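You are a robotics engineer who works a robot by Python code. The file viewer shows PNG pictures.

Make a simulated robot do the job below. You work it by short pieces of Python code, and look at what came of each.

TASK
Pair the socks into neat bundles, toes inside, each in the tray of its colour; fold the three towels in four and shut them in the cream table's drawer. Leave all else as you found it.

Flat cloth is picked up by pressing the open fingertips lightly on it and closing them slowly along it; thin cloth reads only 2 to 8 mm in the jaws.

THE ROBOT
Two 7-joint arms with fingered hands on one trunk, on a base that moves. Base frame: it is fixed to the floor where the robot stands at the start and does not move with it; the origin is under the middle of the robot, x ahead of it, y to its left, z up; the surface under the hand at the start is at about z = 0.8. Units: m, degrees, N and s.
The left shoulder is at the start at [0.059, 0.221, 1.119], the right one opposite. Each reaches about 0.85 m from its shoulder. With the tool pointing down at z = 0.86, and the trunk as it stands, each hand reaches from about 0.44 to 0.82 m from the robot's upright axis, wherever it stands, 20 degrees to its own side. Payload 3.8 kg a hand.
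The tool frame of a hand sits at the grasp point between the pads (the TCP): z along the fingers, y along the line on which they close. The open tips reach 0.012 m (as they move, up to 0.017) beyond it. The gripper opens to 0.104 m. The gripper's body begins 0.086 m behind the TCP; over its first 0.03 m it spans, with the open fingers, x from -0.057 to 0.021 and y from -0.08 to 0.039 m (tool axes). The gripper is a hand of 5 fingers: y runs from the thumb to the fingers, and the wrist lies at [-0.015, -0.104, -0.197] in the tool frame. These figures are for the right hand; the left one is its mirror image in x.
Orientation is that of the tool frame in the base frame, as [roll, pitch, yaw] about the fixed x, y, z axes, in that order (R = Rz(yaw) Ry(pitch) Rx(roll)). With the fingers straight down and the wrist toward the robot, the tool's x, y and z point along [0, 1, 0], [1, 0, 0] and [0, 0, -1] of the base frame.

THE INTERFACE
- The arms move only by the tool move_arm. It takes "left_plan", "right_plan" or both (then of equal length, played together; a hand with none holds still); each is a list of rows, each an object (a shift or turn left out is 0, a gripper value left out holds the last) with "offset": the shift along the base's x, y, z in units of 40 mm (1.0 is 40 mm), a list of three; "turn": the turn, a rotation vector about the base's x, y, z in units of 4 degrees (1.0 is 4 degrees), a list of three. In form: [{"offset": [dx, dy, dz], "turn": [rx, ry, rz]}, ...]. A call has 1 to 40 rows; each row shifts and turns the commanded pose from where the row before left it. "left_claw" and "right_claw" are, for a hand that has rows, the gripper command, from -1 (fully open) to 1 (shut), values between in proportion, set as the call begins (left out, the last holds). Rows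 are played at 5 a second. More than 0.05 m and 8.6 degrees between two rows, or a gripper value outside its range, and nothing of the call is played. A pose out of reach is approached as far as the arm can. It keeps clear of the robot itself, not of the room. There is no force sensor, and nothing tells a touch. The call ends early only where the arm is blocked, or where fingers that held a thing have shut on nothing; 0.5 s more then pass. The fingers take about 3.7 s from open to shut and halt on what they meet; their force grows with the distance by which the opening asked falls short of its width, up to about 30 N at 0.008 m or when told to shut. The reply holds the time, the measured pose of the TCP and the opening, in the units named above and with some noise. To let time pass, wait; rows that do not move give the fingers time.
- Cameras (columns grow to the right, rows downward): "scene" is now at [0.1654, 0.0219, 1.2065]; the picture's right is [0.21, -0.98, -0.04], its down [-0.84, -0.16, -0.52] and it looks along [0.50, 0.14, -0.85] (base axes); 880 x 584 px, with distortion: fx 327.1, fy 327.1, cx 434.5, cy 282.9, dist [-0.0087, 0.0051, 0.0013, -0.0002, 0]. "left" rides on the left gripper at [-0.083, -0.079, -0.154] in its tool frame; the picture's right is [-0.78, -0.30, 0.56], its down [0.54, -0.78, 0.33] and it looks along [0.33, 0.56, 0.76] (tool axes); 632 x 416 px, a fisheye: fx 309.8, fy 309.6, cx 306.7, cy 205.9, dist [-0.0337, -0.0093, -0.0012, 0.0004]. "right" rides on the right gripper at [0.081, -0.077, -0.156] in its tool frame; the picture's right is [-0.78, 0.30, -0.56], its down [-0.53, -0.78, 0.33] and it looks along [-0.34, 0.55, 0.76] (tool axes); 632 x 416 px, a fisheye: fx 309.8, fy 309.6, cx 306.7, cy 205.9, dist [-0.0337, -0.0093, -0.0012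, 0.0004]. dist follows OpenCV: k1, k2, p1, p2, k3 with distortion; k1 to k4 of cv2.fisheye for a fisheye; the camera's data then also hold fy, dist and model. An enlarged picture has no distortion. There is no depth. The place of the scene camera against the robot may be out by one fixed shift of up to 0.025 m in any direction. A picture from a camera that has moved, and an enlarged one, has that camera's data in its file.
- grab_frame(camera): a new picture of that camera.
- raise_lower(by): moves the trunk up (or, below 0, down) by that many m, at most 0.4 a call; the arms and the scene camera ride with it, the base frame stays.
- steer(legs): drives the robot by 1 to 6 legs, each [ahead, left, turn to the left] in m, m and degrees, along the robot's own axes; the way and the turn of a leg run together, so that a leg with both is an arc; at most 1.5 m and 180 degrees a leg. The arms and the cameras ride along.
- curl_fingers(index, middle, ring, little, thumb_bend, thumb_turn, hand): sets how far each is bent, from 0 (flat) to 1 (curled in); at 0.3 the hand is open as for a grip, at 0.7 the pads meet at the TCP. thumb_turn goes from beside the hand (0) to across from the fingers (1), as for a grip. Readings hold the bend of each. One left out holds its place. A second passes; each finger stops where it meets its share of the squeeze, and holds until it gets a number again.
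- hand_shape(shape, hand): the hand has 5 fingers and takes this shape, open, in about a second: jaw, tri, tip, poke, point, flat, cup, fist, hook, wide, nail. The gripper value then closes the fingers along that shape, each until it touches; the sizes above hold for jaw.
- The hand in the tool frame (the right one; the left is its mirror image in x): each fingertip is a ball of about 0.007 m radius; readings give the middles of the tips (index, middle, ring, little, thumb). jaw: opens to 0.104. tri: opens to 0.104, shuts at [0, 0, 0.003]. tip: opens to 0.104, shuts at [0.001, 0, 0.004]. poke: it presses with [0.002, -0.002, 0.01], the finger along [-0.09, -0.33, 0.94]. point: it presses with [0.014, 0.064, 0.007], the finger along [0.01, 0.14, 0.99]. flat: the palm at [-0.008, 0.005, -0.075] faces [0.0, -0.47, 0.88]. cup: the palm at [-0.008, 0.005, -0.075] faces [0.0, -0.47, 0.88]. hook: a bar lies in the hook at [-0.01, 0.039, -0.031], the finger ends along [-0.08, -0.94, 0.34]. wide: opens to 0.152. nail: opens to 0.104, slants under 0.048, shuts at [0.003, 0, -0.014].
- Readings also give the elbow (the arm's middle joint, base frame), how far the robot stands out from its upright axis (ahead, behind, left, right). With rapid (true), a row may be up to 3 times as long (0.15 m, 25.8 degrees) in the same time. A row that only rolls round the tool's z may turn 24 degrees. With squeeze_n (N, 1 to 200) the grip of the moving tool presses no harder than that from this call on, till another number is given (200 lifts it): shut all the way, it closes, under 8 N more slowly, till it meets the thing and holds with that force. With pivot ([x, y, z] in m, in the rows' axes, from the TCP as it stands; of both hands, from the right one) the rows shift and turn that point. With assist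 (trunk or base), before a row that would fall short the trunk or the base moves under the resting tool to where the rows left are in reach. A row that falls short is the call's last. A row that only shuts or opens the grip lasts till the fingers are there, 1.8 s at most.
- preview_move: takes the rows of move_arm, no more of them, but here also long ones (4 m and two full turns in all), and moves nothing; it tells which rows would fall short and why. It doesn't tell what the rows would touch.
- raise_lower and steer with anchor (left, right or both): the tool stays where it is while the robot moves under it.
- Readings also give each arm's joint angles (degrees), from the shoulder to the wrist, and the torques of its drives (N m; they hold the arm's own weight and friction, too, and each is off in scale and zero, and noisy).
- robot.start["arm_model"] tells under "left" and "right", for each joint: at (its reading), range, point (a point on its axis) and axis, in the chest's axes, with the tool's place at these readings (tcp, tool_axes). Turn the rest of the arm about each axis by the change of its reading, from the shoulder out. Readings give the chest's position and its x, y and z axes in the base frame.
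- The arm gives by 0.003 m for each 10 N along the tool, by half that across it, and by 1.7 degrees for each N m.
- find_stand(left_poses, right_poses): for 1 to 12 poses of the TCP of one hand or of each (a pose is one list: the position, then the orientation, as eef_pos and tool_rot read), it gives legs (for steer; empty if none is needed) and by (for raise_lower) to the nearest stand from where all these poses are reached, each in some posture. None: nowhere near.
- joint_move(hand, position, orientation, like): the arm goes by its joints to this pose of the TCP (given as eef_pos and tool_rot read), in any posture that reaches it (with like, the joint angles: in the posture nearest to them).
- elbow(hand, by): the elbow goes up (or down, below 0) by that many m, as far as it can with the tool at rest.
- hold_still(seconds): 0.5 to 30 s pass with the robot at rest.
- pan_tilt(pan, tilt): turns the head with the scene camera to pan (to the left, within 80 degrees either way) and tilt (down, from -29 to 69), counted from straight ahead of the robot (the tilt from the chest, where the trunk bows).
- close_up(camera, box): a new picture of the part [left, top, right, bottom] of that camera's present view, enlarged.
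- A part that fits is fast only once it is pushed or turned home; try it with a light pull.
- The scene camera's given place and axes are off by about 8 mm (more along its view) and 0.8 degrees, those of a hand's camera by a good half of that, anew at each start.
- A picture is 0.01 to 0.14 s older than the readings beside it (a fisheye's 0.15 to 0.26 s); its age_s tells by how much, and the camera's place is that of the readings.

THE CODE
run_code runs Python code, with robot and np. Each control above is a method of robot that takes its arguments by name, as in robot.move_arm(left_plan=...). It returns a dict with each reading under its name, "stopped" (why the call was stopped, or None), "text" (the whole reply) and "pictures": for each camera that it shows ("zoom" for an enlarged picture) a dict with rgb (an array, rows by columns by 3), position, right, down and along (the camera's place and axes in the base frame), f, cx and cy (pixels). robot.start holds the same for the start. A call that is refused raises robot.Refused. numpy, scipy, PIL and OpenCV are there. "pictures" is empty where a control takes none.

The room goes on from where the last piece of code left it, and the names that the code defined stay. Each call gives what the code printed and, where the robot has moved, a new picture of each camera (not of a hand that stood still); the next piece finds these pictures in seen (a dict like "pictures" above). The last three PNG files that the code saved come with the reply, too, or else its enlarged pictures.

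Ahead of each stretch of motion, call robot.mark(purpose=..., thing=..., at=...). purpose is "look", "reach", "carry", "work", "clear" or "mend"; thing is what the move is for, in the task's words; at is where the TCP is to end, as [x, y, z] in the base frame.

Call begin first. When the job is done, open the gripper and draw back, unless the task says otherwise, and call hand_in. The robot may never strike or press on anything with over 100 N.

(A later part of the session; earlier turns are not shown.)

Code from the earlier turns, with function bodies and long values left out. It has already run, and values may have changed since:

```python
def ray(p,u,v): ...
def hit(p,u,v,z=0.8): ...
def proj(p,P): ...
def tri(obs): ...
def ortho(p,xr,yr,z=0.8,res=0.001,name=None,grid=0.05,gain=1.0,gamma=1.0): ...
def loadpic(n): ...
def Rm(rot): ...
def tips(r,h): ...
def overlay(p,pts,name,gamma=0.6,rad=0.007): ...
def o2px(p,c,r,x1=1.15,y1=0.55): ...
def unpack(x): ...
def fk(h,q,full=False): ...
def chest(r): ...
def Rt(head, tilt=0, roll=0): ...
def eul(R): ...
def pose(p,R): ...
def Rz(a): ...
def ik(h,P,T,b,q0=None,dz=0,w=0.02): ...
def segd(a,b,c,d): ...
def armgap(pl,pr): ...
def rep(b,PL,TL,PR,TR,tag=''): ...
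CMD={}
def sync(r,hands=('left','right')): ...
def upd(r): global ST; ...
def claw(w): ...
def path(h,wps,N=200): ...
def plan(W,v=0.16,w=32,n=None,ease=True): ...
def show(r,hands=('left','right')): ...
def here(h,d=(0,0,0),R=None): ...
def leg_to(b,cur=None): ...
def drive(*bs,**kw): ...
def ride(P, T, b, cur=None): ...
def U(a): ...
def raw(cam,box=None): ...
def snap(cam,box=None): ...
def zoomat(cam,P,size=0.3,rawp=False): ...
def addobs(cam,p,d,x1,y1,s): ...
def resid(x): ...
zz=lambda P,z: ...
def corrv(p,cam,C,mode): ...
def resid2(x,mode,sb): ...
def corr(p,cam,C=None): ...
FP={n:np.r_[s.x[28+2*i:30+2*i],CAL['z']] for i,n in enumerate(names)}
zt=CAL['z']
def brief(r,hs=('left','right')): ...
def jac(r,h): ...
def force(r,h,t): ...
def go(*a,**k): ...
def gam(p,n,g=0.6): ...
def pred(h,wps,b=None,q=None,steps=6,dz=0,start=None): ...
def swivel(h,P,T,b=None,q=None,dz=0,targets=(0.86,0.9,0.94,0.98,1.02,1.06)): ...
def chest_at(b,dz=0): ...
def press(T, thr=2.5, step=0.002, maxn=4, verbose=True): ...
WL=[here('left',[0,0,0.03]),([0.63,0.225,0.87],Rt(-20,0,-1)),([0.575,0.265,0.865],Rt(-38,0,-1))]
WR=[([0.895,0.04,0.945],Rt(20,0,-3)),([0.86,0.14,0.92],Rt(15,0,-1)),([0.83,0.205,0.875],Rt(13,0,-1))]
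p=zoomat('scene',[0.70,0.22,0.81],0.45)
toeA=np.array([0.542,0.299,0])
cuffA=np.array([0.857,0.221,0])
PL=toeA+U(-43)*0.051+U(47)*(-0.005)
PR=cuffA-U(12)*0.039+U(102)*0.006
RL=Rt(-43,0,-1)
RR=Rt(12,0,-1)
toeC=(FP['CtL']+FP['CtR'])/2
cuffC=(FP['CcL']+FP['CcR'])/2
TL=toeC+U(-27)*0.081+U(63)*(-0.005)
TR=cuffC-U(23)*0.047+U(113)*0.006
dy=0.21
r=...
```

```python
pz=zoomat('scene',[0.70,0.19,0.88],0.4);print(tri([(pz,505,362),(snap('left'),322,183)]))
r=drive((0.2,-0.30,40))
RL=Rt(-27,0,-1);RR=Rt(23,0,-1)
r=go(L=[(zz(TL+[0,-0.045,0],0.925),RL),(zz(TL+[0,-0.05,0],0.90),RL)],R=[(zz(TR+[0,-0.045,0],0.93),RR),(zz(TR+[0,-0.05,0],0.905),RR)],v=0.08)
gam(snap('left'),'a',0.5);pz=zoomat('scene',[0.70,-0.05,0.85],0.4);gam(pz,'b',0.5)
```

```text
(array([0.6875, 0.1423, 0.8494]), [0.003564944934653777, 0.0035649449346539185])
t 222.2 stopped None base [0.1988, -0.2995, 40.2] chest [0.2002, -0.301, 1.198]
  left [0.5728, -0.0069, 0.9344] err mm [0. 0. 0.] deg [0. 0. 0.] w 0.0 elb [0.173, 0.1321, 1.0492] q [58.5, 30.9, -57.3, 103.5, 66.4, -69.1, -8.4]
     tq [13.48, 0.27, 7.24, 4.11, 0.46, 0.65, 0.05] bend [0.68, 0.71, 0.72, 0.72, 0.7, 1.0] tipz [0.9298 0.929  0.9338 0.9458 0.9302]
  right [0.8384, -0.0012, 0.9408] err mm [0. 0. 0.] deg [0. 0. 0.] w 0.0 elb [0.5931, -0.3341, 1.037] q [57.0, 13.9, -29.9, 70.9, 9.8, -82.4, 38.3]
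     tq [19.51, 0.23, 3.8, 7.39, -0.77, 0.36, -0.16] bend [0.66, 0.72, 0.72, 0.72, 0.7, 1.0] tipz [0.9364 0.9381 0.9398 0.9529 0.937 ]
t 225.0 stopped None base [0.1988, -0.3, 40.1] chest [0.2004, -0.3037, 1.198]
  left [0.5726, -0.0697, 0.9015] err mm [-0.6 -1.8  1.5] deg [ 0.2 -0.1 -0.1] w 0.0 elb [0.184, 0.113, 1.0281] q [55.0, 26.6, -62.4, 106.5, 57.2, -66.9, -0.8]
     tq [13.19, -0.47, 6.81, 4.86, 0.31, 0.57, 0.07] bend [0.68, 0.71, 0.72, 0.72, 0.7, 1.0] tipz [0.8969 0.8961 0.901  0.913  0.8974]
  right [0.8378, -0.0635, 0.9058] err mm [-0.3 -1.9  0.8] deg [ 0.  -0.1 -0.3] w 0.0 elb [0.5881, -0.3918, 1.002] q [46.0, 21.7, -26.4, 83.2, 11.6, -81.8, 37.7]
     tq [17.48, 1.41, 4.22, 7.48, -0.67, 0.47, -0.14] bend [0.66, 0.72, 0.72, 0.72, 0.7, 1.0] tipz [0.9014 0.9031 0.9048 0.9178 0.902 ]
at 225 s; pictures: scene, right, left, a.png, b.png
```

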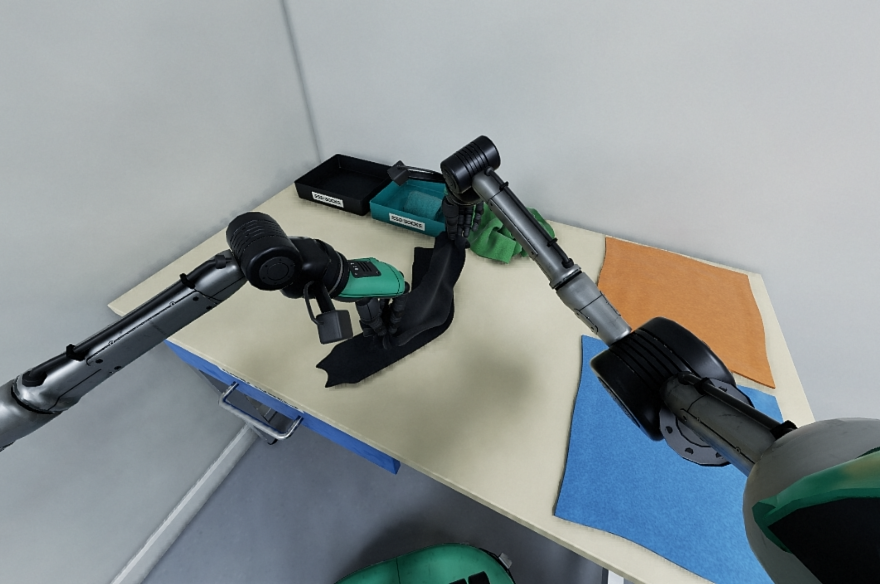

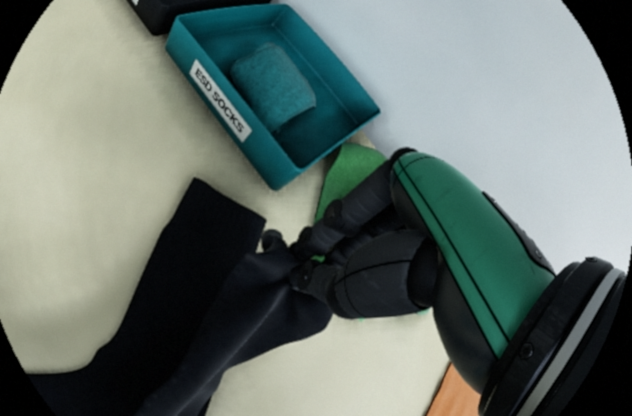

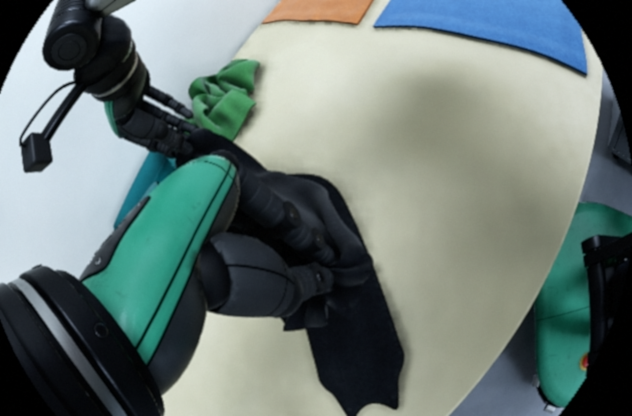

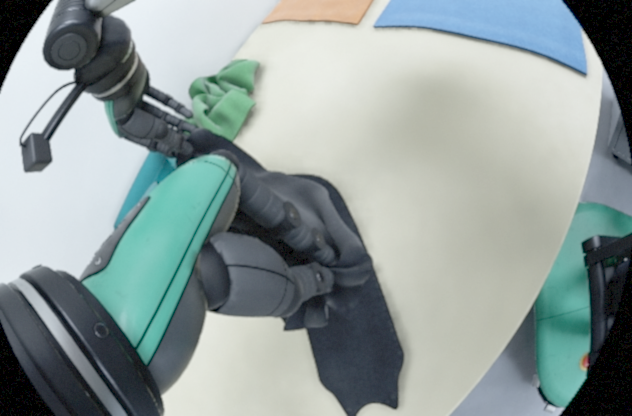

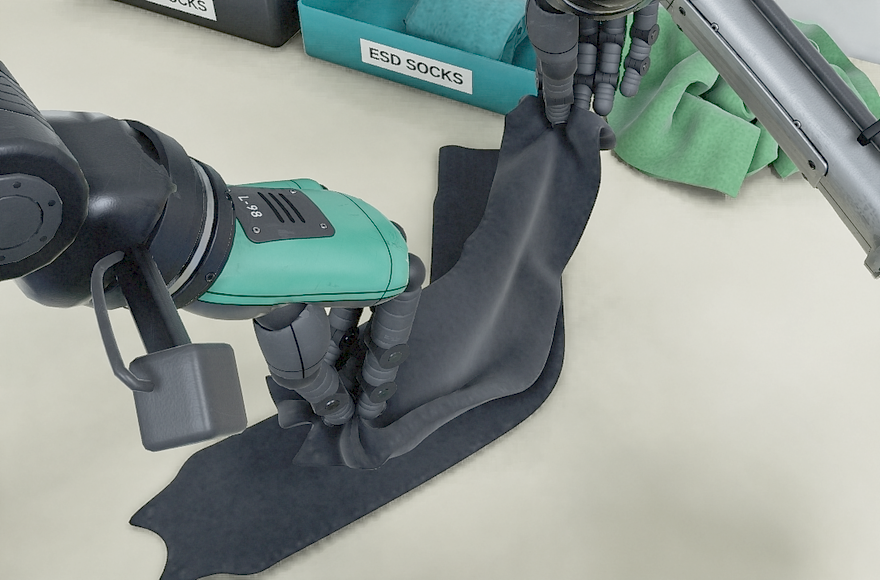

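```python
r=go(L=[(zz(TL+[0,-0.036,0],0.878),RL),(zz(TL+[0,-0.012,0],0.85),RL),(zz(TL+[0.004,0,0],0.83),RL),(zz(TL+[0,0,0],0.8185),RL)],
     R=[(zz(TR+[0,-0.036,0],0.883),RR),(zz(TR+[0,-0.012,0],0.855),RR),(zz(TR+[-0.004,0,0],0.835),RR),(zz(TR,0.8235),RR)],v=0.06)
gam(zoomat('left',CMD['left'][0],0.16),'a',0.45);gam(zoomat('right',CMD['right'][0],0.16),'b',0.45)
p=zoomat('scene',[0.70,-0.03,0.81],0.45)
ortho(p,(0.46,0.94),(-0.18,0.12),z=0.809,name='o0.png',gamma=0.45,res=0.0006,grid=0.02);
```

```text
t 227.7 stopped None base [0.1988, -0.3, 40.1] chest [0.2003, -0.3038, 1.198]
  left [0.5726, -0.0203, 0.8196] err mm [-0.6 -2.4  1.1] deg [ 0.1 -0.2 -0. ] w 0.0 elb [0.1599, 0.1081, 1.011] q [49.4, 29.3, -63.2, 96.1, 59.5, -56.6, -13.5]
     tq [13.25, -0.59, 6.37, 4.84, 0.46, 0.56, 0.06] bend [0.68, 0.71, 0.72, 0.72, 0.7, 1.0] tipz [0.815  0.8142 0.8191 0.8311 0.8155]
  right [0.8376, -0.0133, 0.8255] err mm [-0.5 -1.7  2. ] deg [-0.   0.  -0.3] w 0.0 elb [0.5708, -0.3479, 1.0011] q [48.3, 13.2, -30.8, 64.1, 5.7, -68.2, 41.1]
     tq [17.61, 0.45, 3.48, 8.17, -0.7, 0.33, -0.12] bend [0.66, 0.72, 0.72, 0.72, 0.7, 1.0] tipz [0.8211 0.8228 0.8245 0.8375 0.8217]
at 228 s; pictures: scene, right, left, a.png, b.png, o0.png
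```

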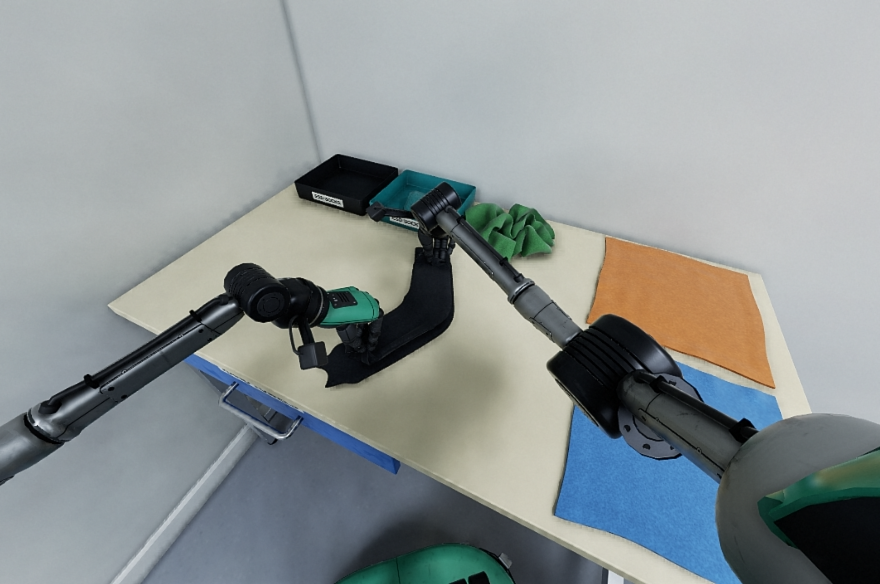

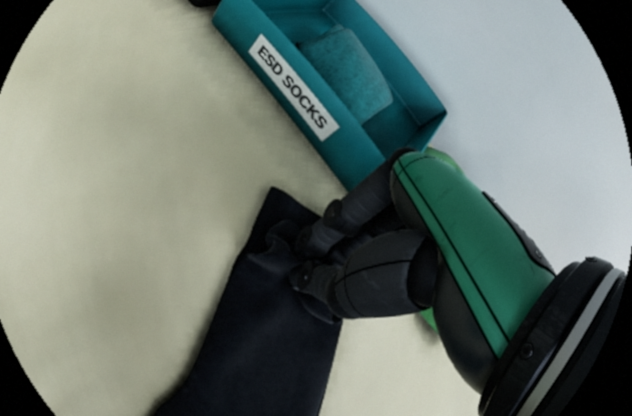

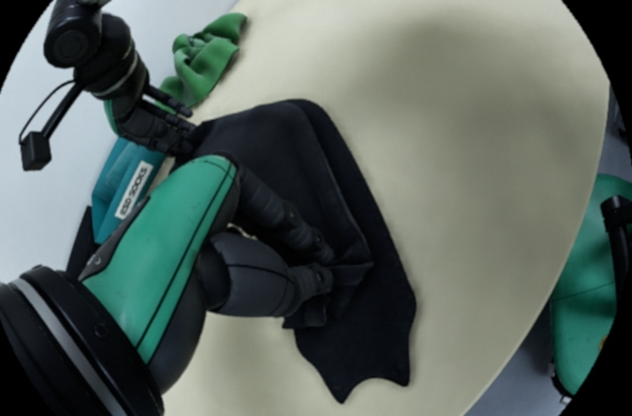

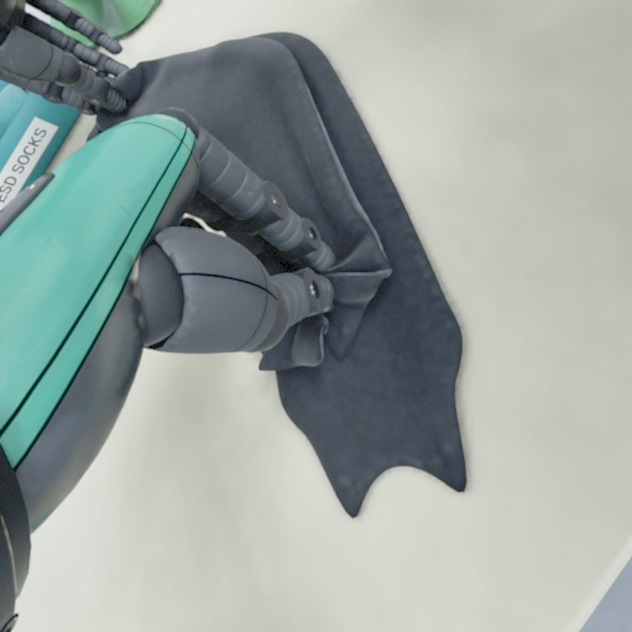

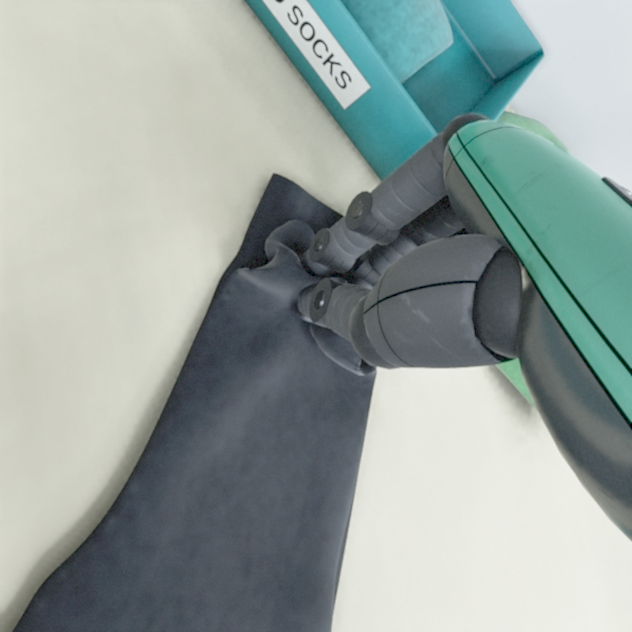

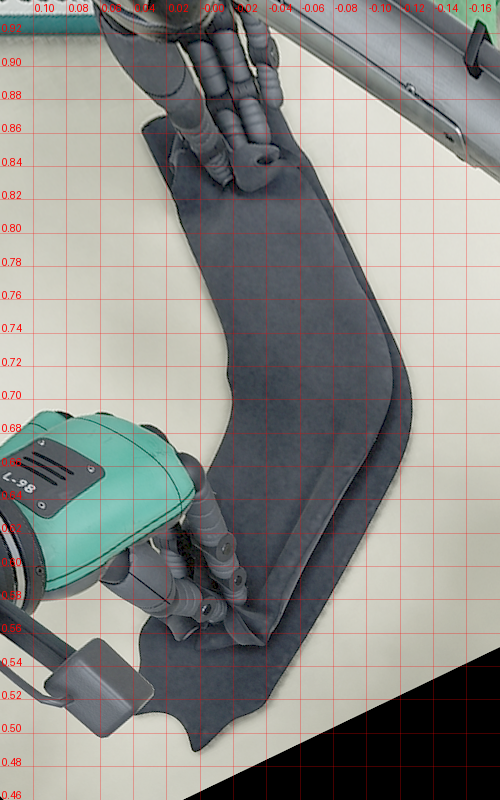

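```python
robot.mark(purpose='clear',thing='black socks',at=[0.80,-0.22,0.93])
r=go(L=[here('left',-U(-27)*0.022+[0,-0.008,-0.001])],R=[here('right',U(23)*0.018)],lw=0.04,rw=0.04,n=8,ease=False,quiet=True);brief(r)
robot.mark(purpose='reach',thing='black socks',at=[0.615,-0.04,0.81])
r=go(L=[here('left',[0,0,0.03]),([0.585,-0.02,0.865],Rt(-27,0,-1))],R=[here('right',[-0.003,0,0.04]),([0.80,-0.22,0.93],Rt(45))],v=0.16)
p=zoomat('scene',[0.70,-0.03,0.81],0.45);gam(p,'a',0.45)
ortho(p,(0.46,0.94),(-0.18,0.12),z=0.809,name='o0.png',gamma=0.45,res=0.0006,grid=0.02);
ortho(snap('left'),(0.46,0.94),(-0.18,0.12),z=0.809,name='o1.png',gamma=0.45,res=0.0006,grid=0.02);
```

```text
l cmdz 0.8175 z 0.8185 rot [ 0.1 -0.2 -0. ] w 0.0394 tq [12.19, 0.87, 6.63, 5.21, 0.45, 0.66, 0.05] tipz [0.0039, 0.0037, 0.0001, -0.013, 0.0027]
r cmdz 0.8235 z 0.8246 rot [-0.   0.  -0.3] w 0.0397 tq [19.03, -0.3, 3.15, 7.84, -0.58, 0.49, -0.17] tipz [0.0039, 0.0034, -0.0006, -0.0118, 0.0032]
t 233.0 stopped None base [0.1988, -0.3, 40.1] chest [0.2005, -0.3038, 1.1978]
  left [0.5846, -0.0224, 0.8664] err mm [-0.4 -2.4  1.4] deg [ 0.1 -0.2 -0. ] w 0.0394 elb [0.1759, 0.1131, 1.0241] q [53.4, 27.9, -61.1, 97.9, 61.0, -62.0, -10.9]
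     tq [13.39, 0.02, 6.74, 4.91, 0.34, 0.63, 0.1] bend [0.55, 0.55, 0.54, 0.55, 0.55, 1.0] tipz [0.863  0.8633 0.8669 0.8801 0.8632]
  right [0.8002, -0.222, 0.9313] err mm [ 0.2 -2.   1.3] deg [ 0.1  0.1 -0.1] w 0.0397 elb [0.5661, -0.559, 1.003] q [18.7, 46.3, -3.3, 112.4, 43.1, -79.7, 14.1]
     tq [11.59, 7.22, 5.57, 5.92, -0.46, 0.65, -0.17] bend [0.54, 0.54, 0.55, 0.54, 0.55, 1.0] tipz [0.9274 0.9279 0.9319 0.943  0.9281]
at 233 s; pictures: scene, right, left, a.png, o0.png, o1.png
```

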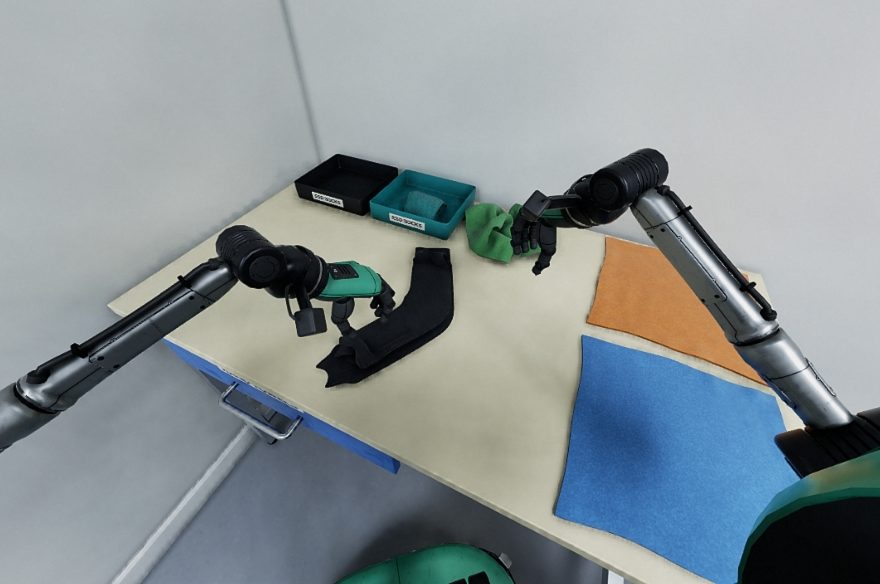

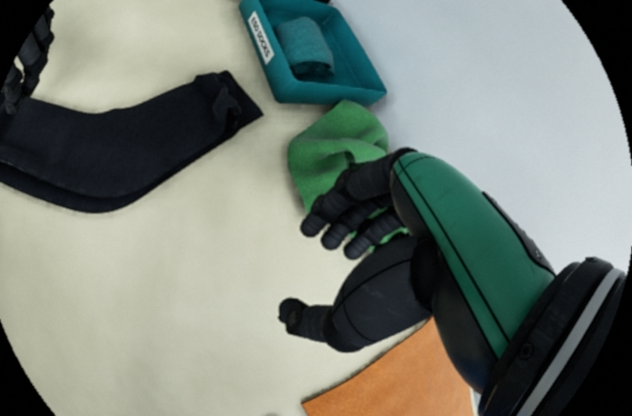

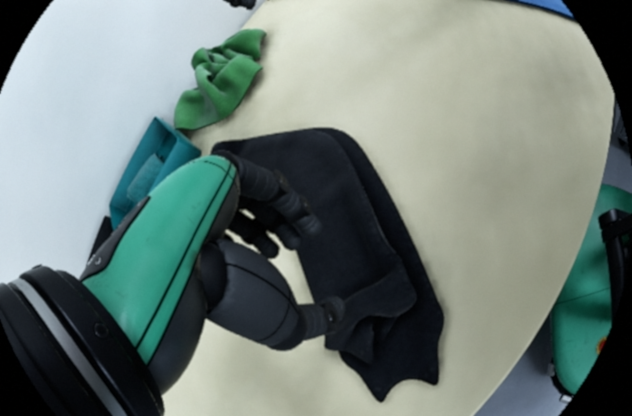

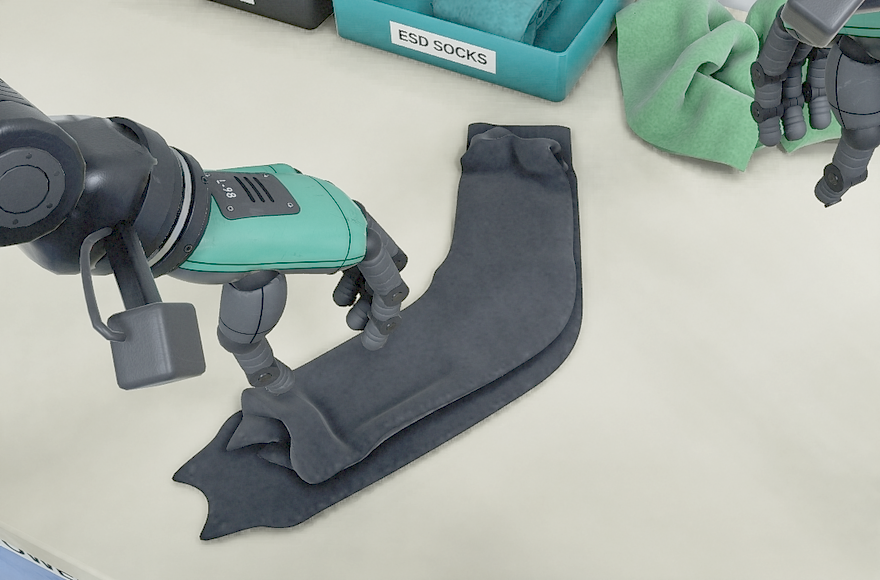

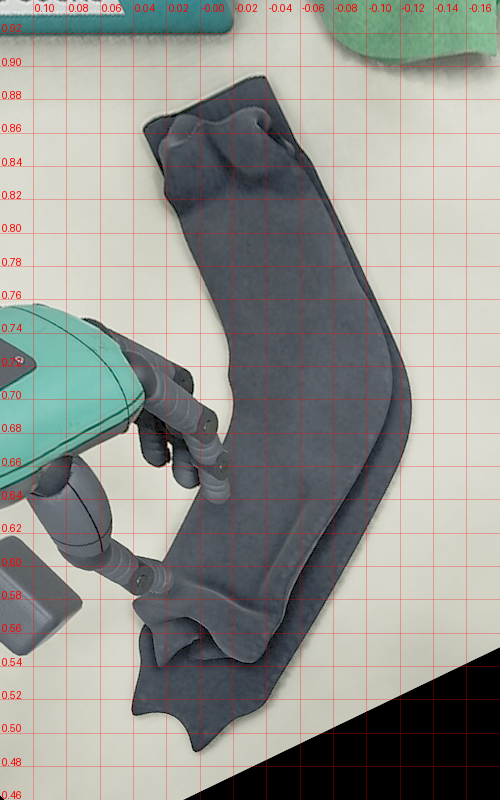

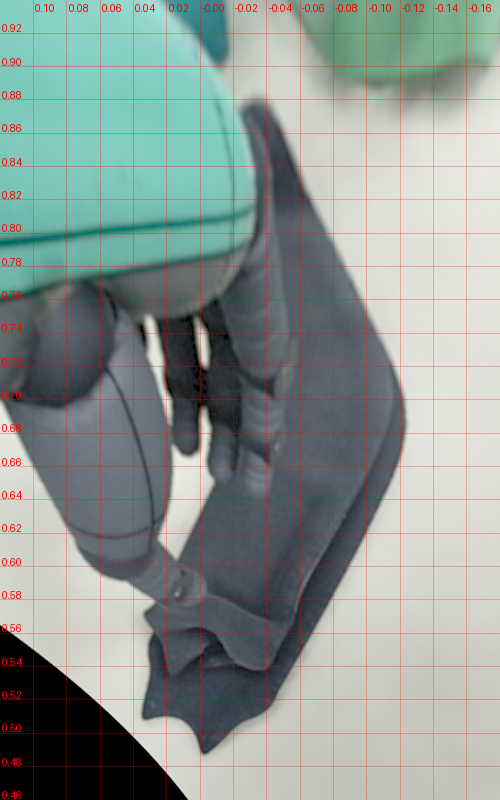

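```python
P=np.array([0.613,-0.036,0]);hd=-25;RL=Rt(hd,0,-1);d=U(hd)
r=go(L=[(zz(P,0.85),RL),(zz(P,0.828),RL)],v=0.1,quiet=True)
r=press({'left':(zz(P,0.8095),RL)})
robot.mark(purpose='work',thing='black socks',at=[0.545,-0.005,0.835])
r=go(L=[here('left')],lw=0,n=8,ease=False,quiet=True);brief(r,['left'])
W=[(zz(P+d*0.022,0.87),Rt(hd,0,-10)),(zz(P+d*0.07,0.928),Rt(hd+2,0,-30)),(zz(P+d*0.03,0.925),Rt(hd+2,0,-43))];pred('left',W)
r=go(L=W,v=0.1)
ps=zoomat('scene',P+[0.03,0,0.86],0.3);pl=snap('left',[270,220,460,400])
gam(ps,'a',0.45);gam(pl,'b',0.45);gam(snap('right',[0,40,180,220]),'c',0.45)
```

```text
press {'left': (0.8095, 4.1, 3.3)}
l cmdz 0.8095 z 0.8127 rot [ 0.  -0.1 -0.1] w 0.0 tq [11.72, -0.68, 4.55, 4.08, 0.24, 0.28, 0.07] tipz [0.0051, 0.003, 0.0006, -0.0121, 0.0047]
left [ 0.633 -0.045  0.87 ] err 0.0 q [ 53.  23. -61.  93.  59. -52. -11.] elbow [0.195 0.097 1.014] minz 1.010
left [ 0.676 -0.066  0.928] err 0.0 q [ 48.  21. -56.  95.  60. -36. -14.] elbow [0.189 0.085 0.998] minz 0.998
left [ 0.64  -0.049  0.925] err 0.0 q [ 39.  31. -55. 101.  80. -20. -36.] elbow [0.126 0.093 0.985] minz 0.985
t 241.5 stopped None base [0.1988, -0.3, 40.1] chest [0.2005, -0.3037, 1.1975]
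  left [0.6389, -0.05, 0.9268] err mm [-1.3 -1.3  1.8] deg [0.4 0.  0.3] w 0.0 elb [0.125, 0.0959, 0.988] q [39.6, 31.8, -55.6, 101.7, 77.0, -18.8, -32.2]
     tq [11.99, -0.11, 6.15, 6.03, 0.52, 0.79, 0.09] bend [0.65, 0.71, 0.72, 0.72, 0.7, 1.0] tipz [0.9273 0.9262 0.9264 0.9374 0.92  ]
at 242 s; pictures: scene, left, a.png, b.png, c.png
```

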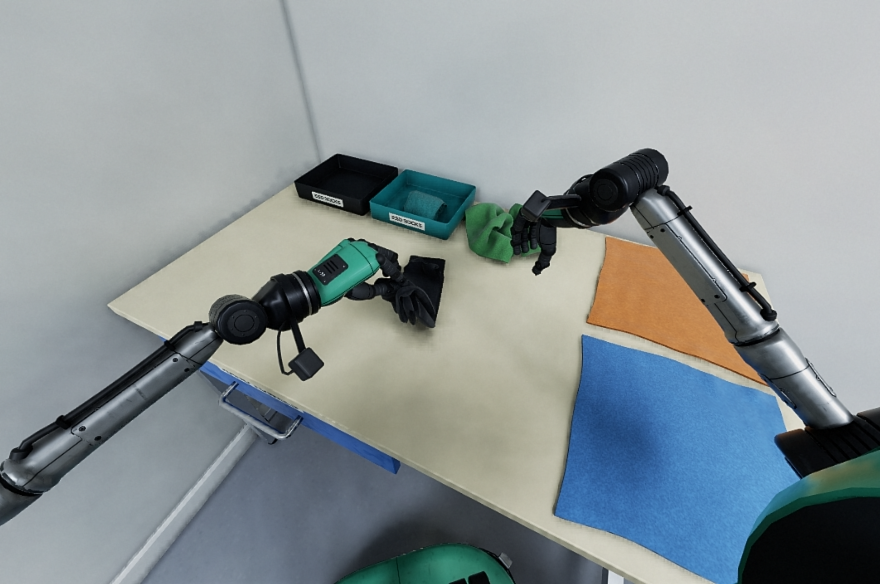

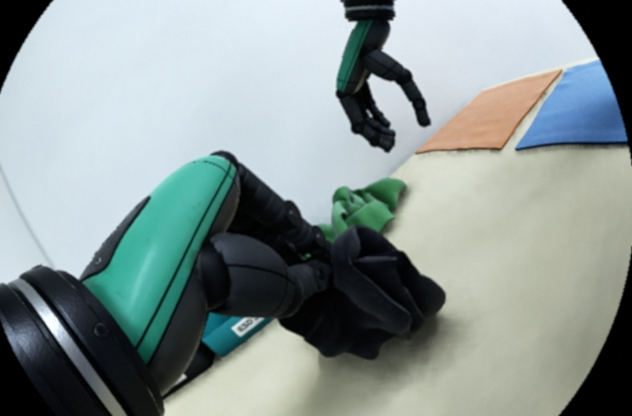

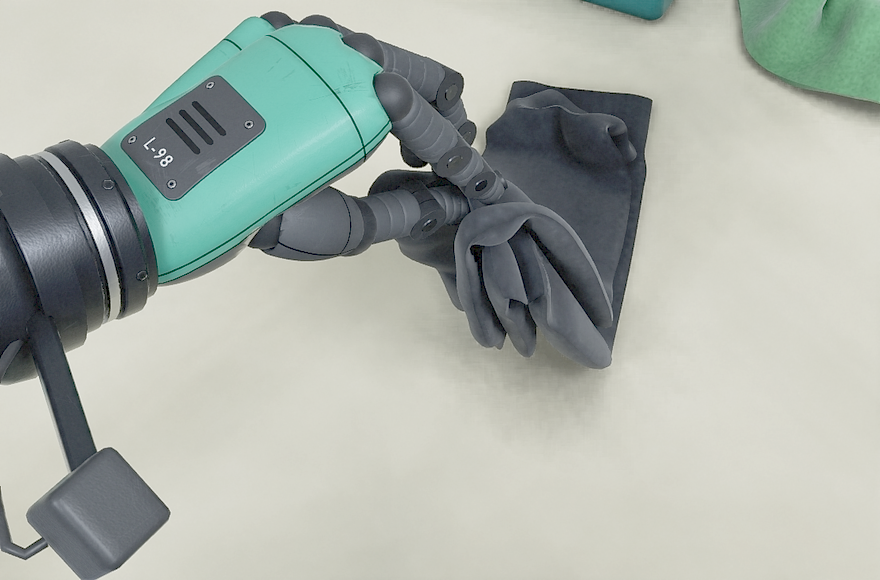

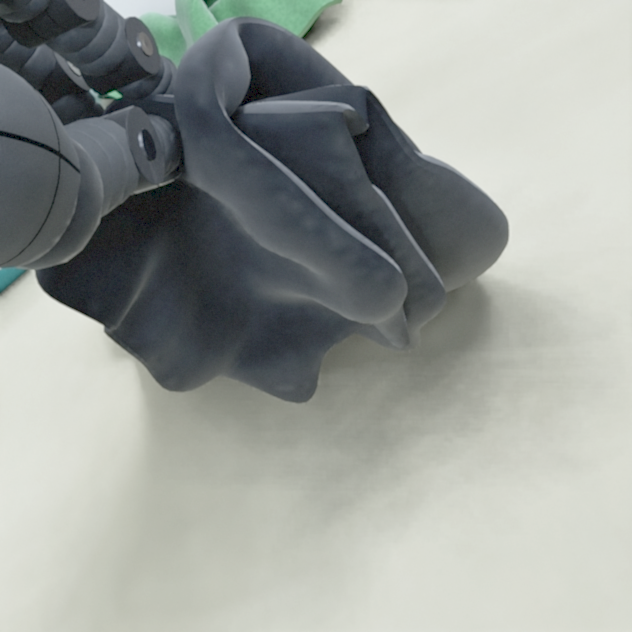

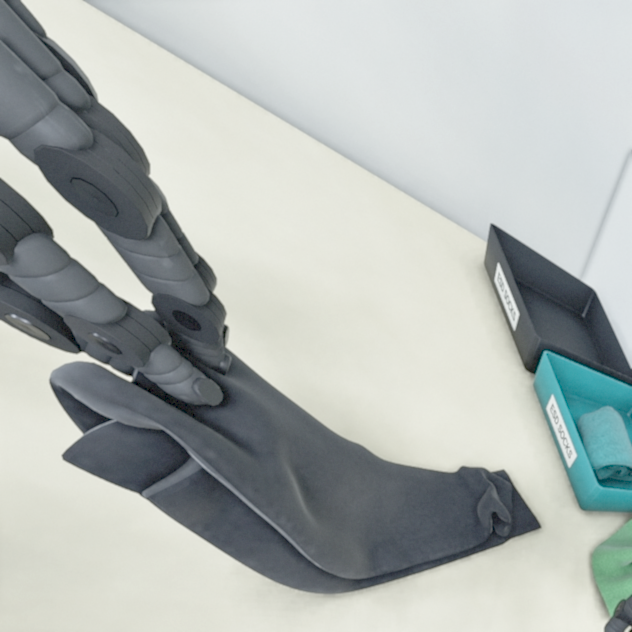

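```python
R1=Rt(hd+2,0,-44)
W=[(zz(P+d*0.005,0.897),R1),(zz(P-d*0.035,0.868),Rt(hd+2,0,-40)),(zz(P-d*0.07,0.839),Rt(hd+2,0,-25))];pred('left',W)
r=go(L=W,v=0.06)
gam(zoomat('scene',P+[-0.02,0,0.82],0.3),'b',0.45)
robot.mark(purpose='reach',thing='black socks',at=[0.62,-0.05,0.815])
r=go(L=[(zz(P-d*0.076,0.831),Rt(hd+2,0,-15))],lw=0.035,n=6,ease=False,quiet=True)
r=go(L=[(zz(P-d*0.085,0.865),Rt(hd+5,0,-10)),([0.575,-0.015,0.90],Rt(-6,0,-1))],lw=0.06,v=0.12)
p=zoomat('scene',[0.65,-0.03,0.81],0.36);gam(p,'a',0.45)
ortho(p,(0.48,0.88),(-0.18,0.12),z=0.815,name='o0.png',gamma=0.45,res=0.0005,grid=0.02);
```

```text
left [ 0.618 -0.038  0.897] err 0.0 q [ 33.  33. -52. 101.  94. -19. -53.] elbow [0.1   0.086 0.975] minz 0.975
left [ 0.581 -0.021  0.868] err 0.0 q [ 29.  39. -51. 103.  96. -20. -55.] elbow [0.069 0.092 0.981] minz 0.976
left [ 0.55  -0.006  0.839] err 0.0 q [ 34.  43. -55. 107.  72. -29. -28.] elbow [0.065 0.111 1.002] minz 0.988
t 245.5 stopped None base [0.1988, -0.3, 40.1] chest [0.2004, -0.3039, 1.1979]
  left [0.5484, -0.0087, 0.8406] err mm [-1.2 -2.3  1.6] deg [ 0.3 -0.   0.1] w 0.0 elb [0.067, 0.124, 1.0181] q [39.0, 45.9, -61.2, 107.5, 71.0, -25.8, -23.2]
     tq [11.24, 2.23, 6.42, 5.09, 0.45, 0.75, 0.08] bend [0.65, 0.71, 0.72, 0.72, 0.7, 1.0] tipz [0.8383 0.8387 0.8401 0.8527 0.8348]
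t 249.2 stopped None base [0.1988, -0.3, 40.2] chest [0.2003, -0.3037, 1.1979]
  left [0.5741, -0.0171, 0.902] err mm [-0.9 -2.1  2. ] deg [ 0.3  0.1 -0.1] w 0.0583 elb [0.1661, 0.12, 1.029] q [53.8, 30.3, -60.7, 108.9, 45.2, -68.9, 19.4]
     tq [13.41, -0.68, 6.77, 4.44, 0.01, 0.57, 0.15] bend [0.47, 0.47, 0.47, 0.47, 0.48, 1.0] tipz [0.8982 0.8979 0.9022 0.9145 0.8987]
at 249 s; pictures: scene, left, b.png, a.png, o0.png
```

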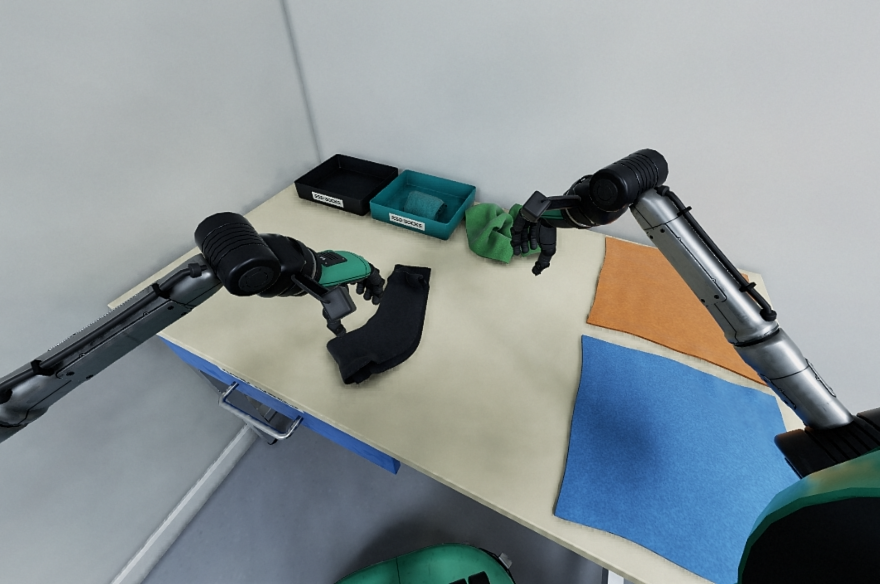

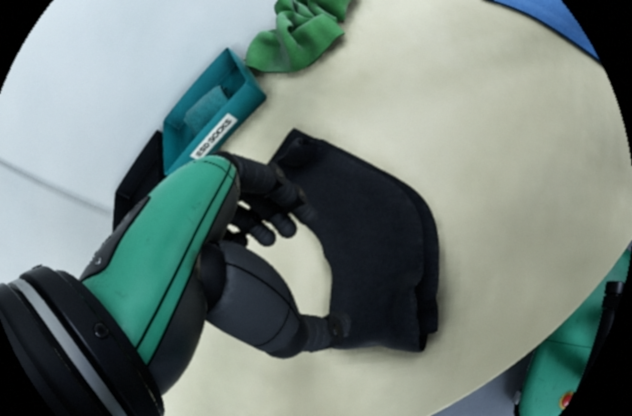

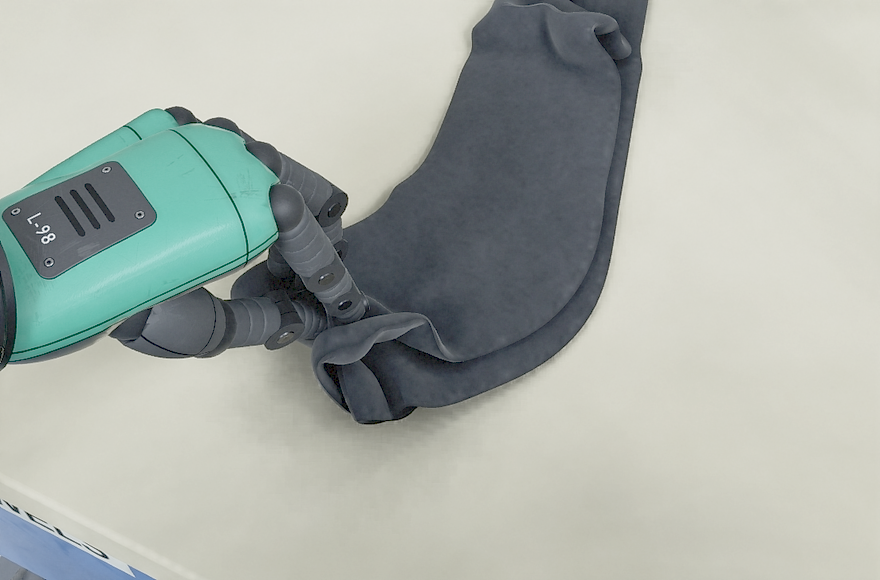

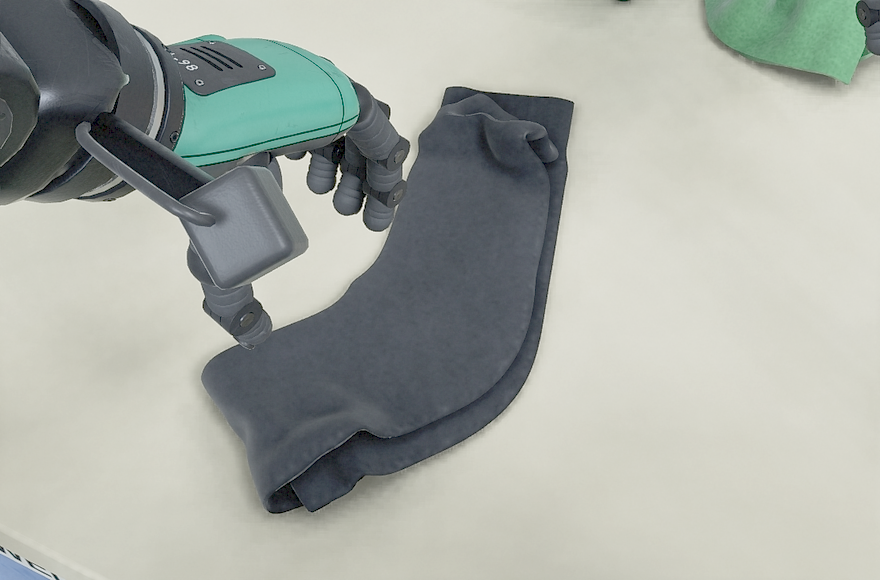

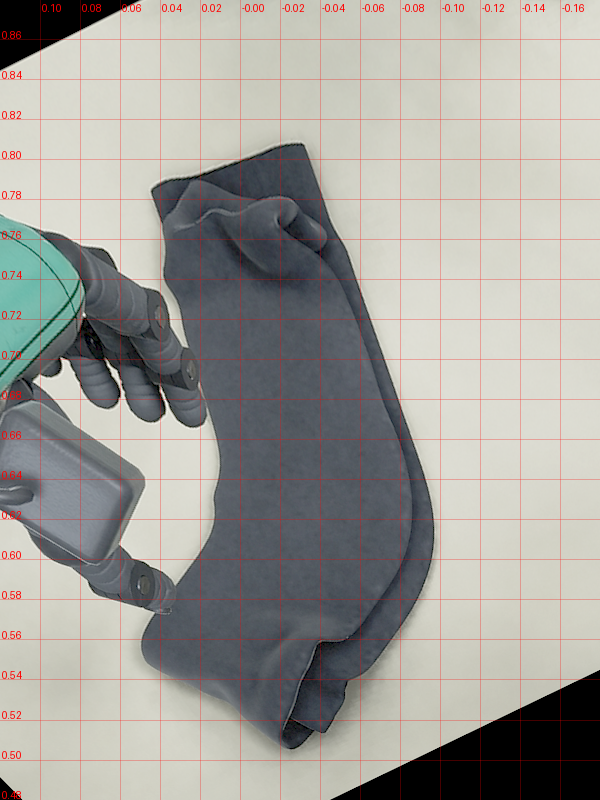

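```python
P=np.array([0.606,-0.039,0]);RL=Rt(-8,0,-1)
r=go(L=[([0.60,-0.035,0.865],RL),(zz(P,0.838),RL)],v=0.12,quiet=True)
r=press({'left':(zz(P,0.813),RL)},thr=3.2)
robot.mark(purpose='work',thing='black socks',at=[0.59,-0.04,0.845])
r=go(L=[here('left')],lw=0,n=12,ease=False,quiet=True);brief(r,['left'])
W=[([0.64,-0.038,0.862],Rt(-4,0,-8)),([0.70,-0.028,0.90],Rt(2,0,-25)),([0.675,-0.031,0.898],Rt(5,0,-42))];pred('left',W)
r=go(L=W,v=0.09)
ps=zoomat('scene',[0.68,-0.03,0.86],0.3);pl=snap('left',[250,180,480,400]);pr=snap('right',[0,40,180,220])
gam(ps,'a',0.45);gam(pl,'b',0.45);gam(pr,'c',0.45)
```

```text
press {'left': (0.813, 1.6, 2.8)}
  press {'left': (0.811, 4.1, 4.1)}
l cmdz 0.8110 z 0.8155 rot [ 0.2  0.1 -0.2] w 0.0 tq [10.94, -0.89, 4.32, 4.14, 0.2, 0.27, 0.11] tipz [0.0045, 0.0061, -0.0008, -0.0134, 0.0035]
left [ 0.64  -0.038  0.862] err 0.0 q [ 52.  21. -64.  96.  35. -57.  22.] elbow [0.199 0.088 1.008] minz 1.004
left [ 0.7   -0.028  0.9  ] err 0.0 q [ 48.  16. -60.  93.  18. -44.  30.] elbow [0.207 0.067 0.992] minz 0.992
left [ 0.675 -0.031  0.898] err 0.0 q [ 28.  18. -51. 101. -10. -28.  39.] elbow [0.143 0.023 0.938] minz 0.938
t 260.6 stopped None base [0.1988, -0.3, 40.1] chest [0.2004, -0.3039, 1.1979]
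  left [0.6739, -0.033, 0.9004] err mm [-1.1 -2.   2.4] deg [0.5 0.2 0. ] w 0.0 elb [0.144, 0.031, 0.942] q [29.5, 18.6, -52.7, 101.3, -11.4, -29.3, 41.7]
     tq [11.36, -2.1, 4.01, 7.34, -0.13, 0.65, 0.06] bend [0.68, 0.69, 0.71, 0.72, 0.66, 1.0] tipz [0.8998 0.8975 0.9017 0.9122 0.8894]
at 261 s; pictures: scene, left, a.png, b.png, c.png
```

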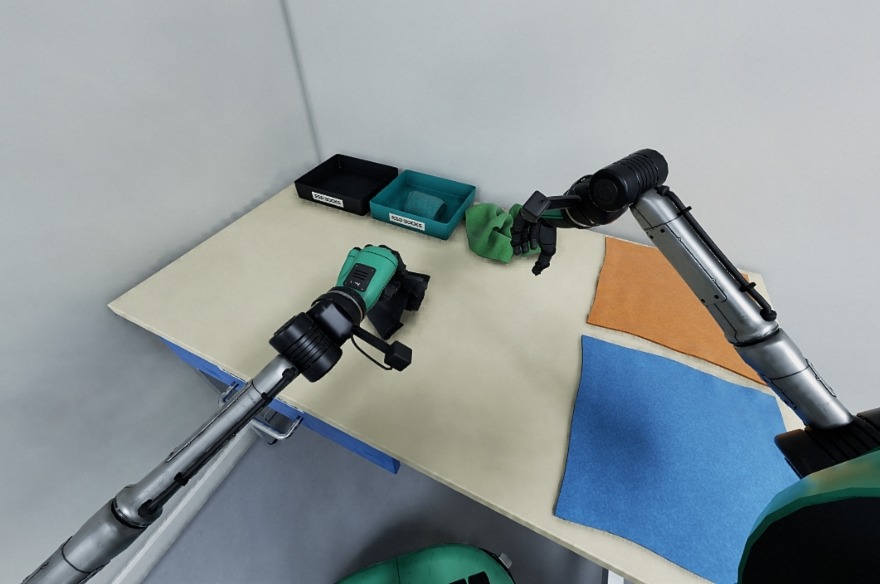

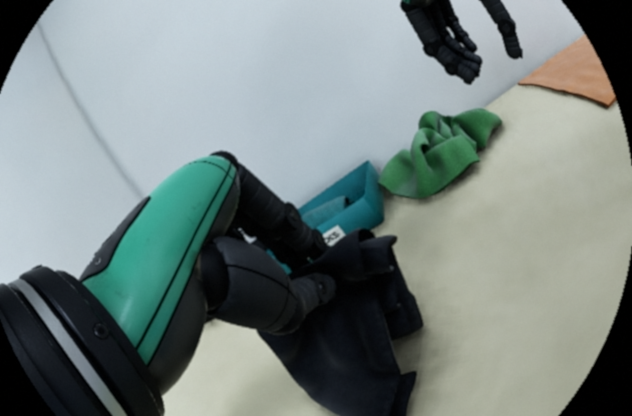

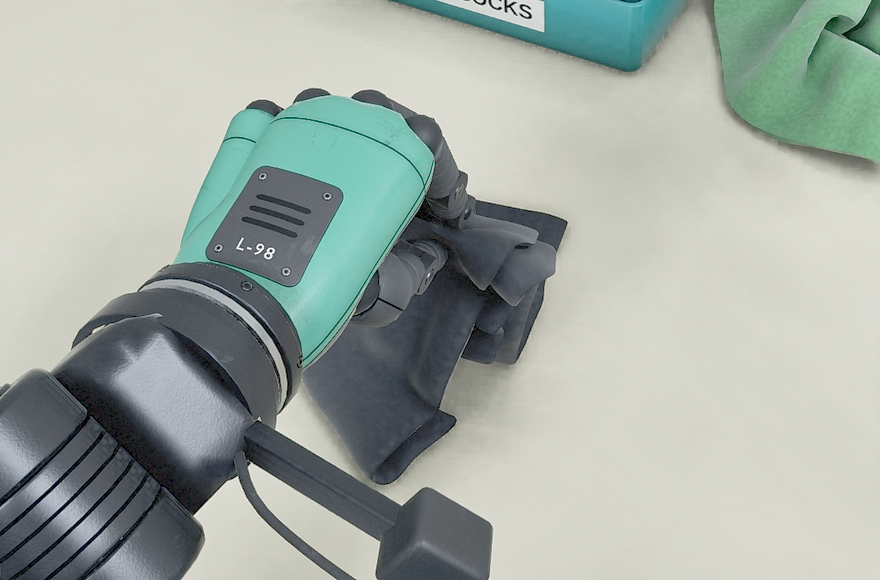

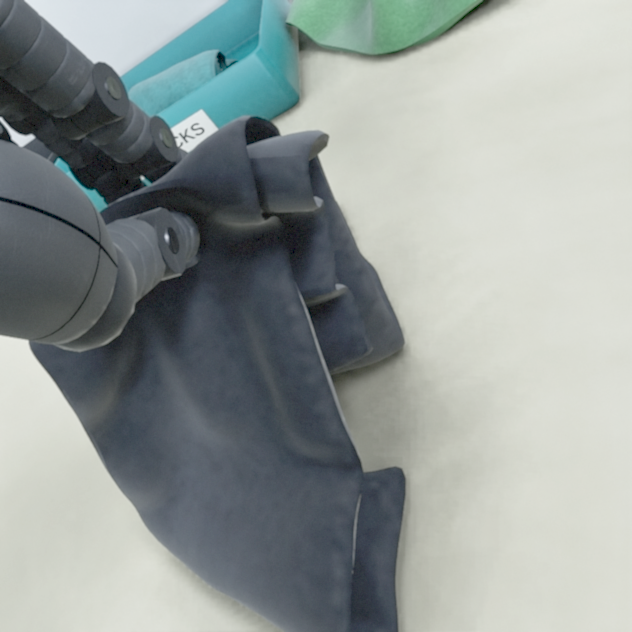

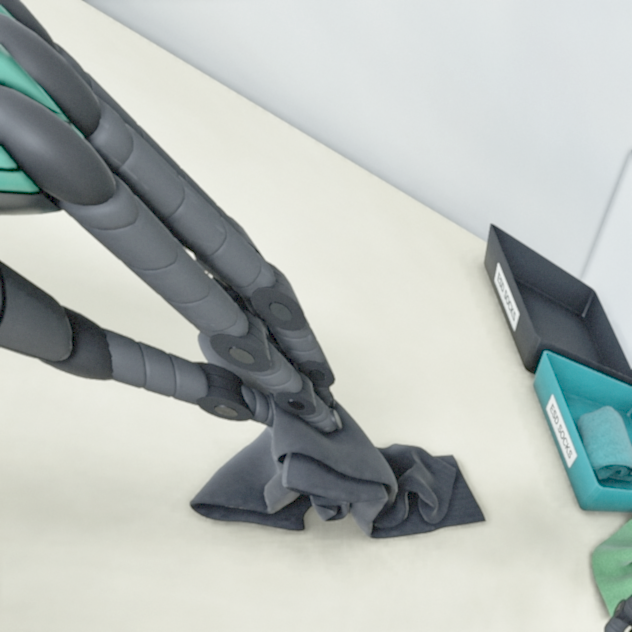

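```python
robot.mark(purpose='mend',thing='black socks',at=[0.59,-0.008,0.83])
W=[([0.635,-0.022,0.878],Rt(-2,0,-28)),([0.60,-0.012,0.848],Rt(-6,0,-14)),([0.588,-0.008,0.828],Rt(-8,0,-3))]
r=go(L=W,v=0.06)
gam(snap('left',[250,180,480,416]),'b',0.45)
r=go(L=[here('left',[0,0,0.001])],lw=0.07,n=11,ease=False,quiet=True);brief(r,['left'])
r=go(L=[here('left',[-0.005,0.01,0.065])],v=0.1)
p=zoomat('scene',[0.62,-0.02,0.81],0.33);gam(p,'a',0.45)
ortho(p,(0.46,0.86),(-0.15,0.15),z=0.815,name='o0.png',gamma=0.45,res=0.0005,grid=0.02);
```

```text
t 263.7 stopped None base [0.1988, -0.3, 40.1] chest [0.2003, -0.3038, 1.1981]
  left [0.587, -0.0098, 0.8299] err mm [-1.  -1.8  1.9] deg [ 0.4 -0.2 -0. ] w 0.0 elb [0.1631, 0.1251, 1.0339] q [55.7, 31.9, -72.4, 100.5, 44.2, -52.3, 19.1]
     tq [13.16, -0.35, 6.5, 4.36, -0.07, 0.38, 0.11] bend [0.69, 0.7, 0.72, 0.72, 0.66, 1.0] tipz [0.8252 0.8248 0.8309 0.8437 0.8265]
l cmdz 0.8290 z 0.8307 rot [ 0.4 -0.2  0.1] w 0.0694 tq [13.1, -0.28, 7.0, 4.49, -0.05, 0.64, 0.1] tipz [0.0044, 0.0041, -0.0002, -0.0132, 0.003]
t 268.4 stopped None base [0.1988, -0.3, 40.1] chest [0.2004, -0.3038, 1.198]
  left [0.5827, -0.0003, 0.8956] err mm [-0.3 -2.3  1.6] deg [ 0.4 -0.1  0. ] w 0.0694 elb [0.1619, 0.1389, 1.0569] q [60.4, 34.4, -68.3, 106.1, 50.4, -59.5, 18.7]
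     tq [13.96, 0.83, 7.76, 4.25, 0.04, 0.56, 0.12] bend [0.43, 0.43, 0.43, 0.43, 0.44, 0.99] tipz [0.8934 0.8937 0.8982 0.9114 0.8904]
at 268 s; pictures: scene, left, b.png, a.png, o0.png
```

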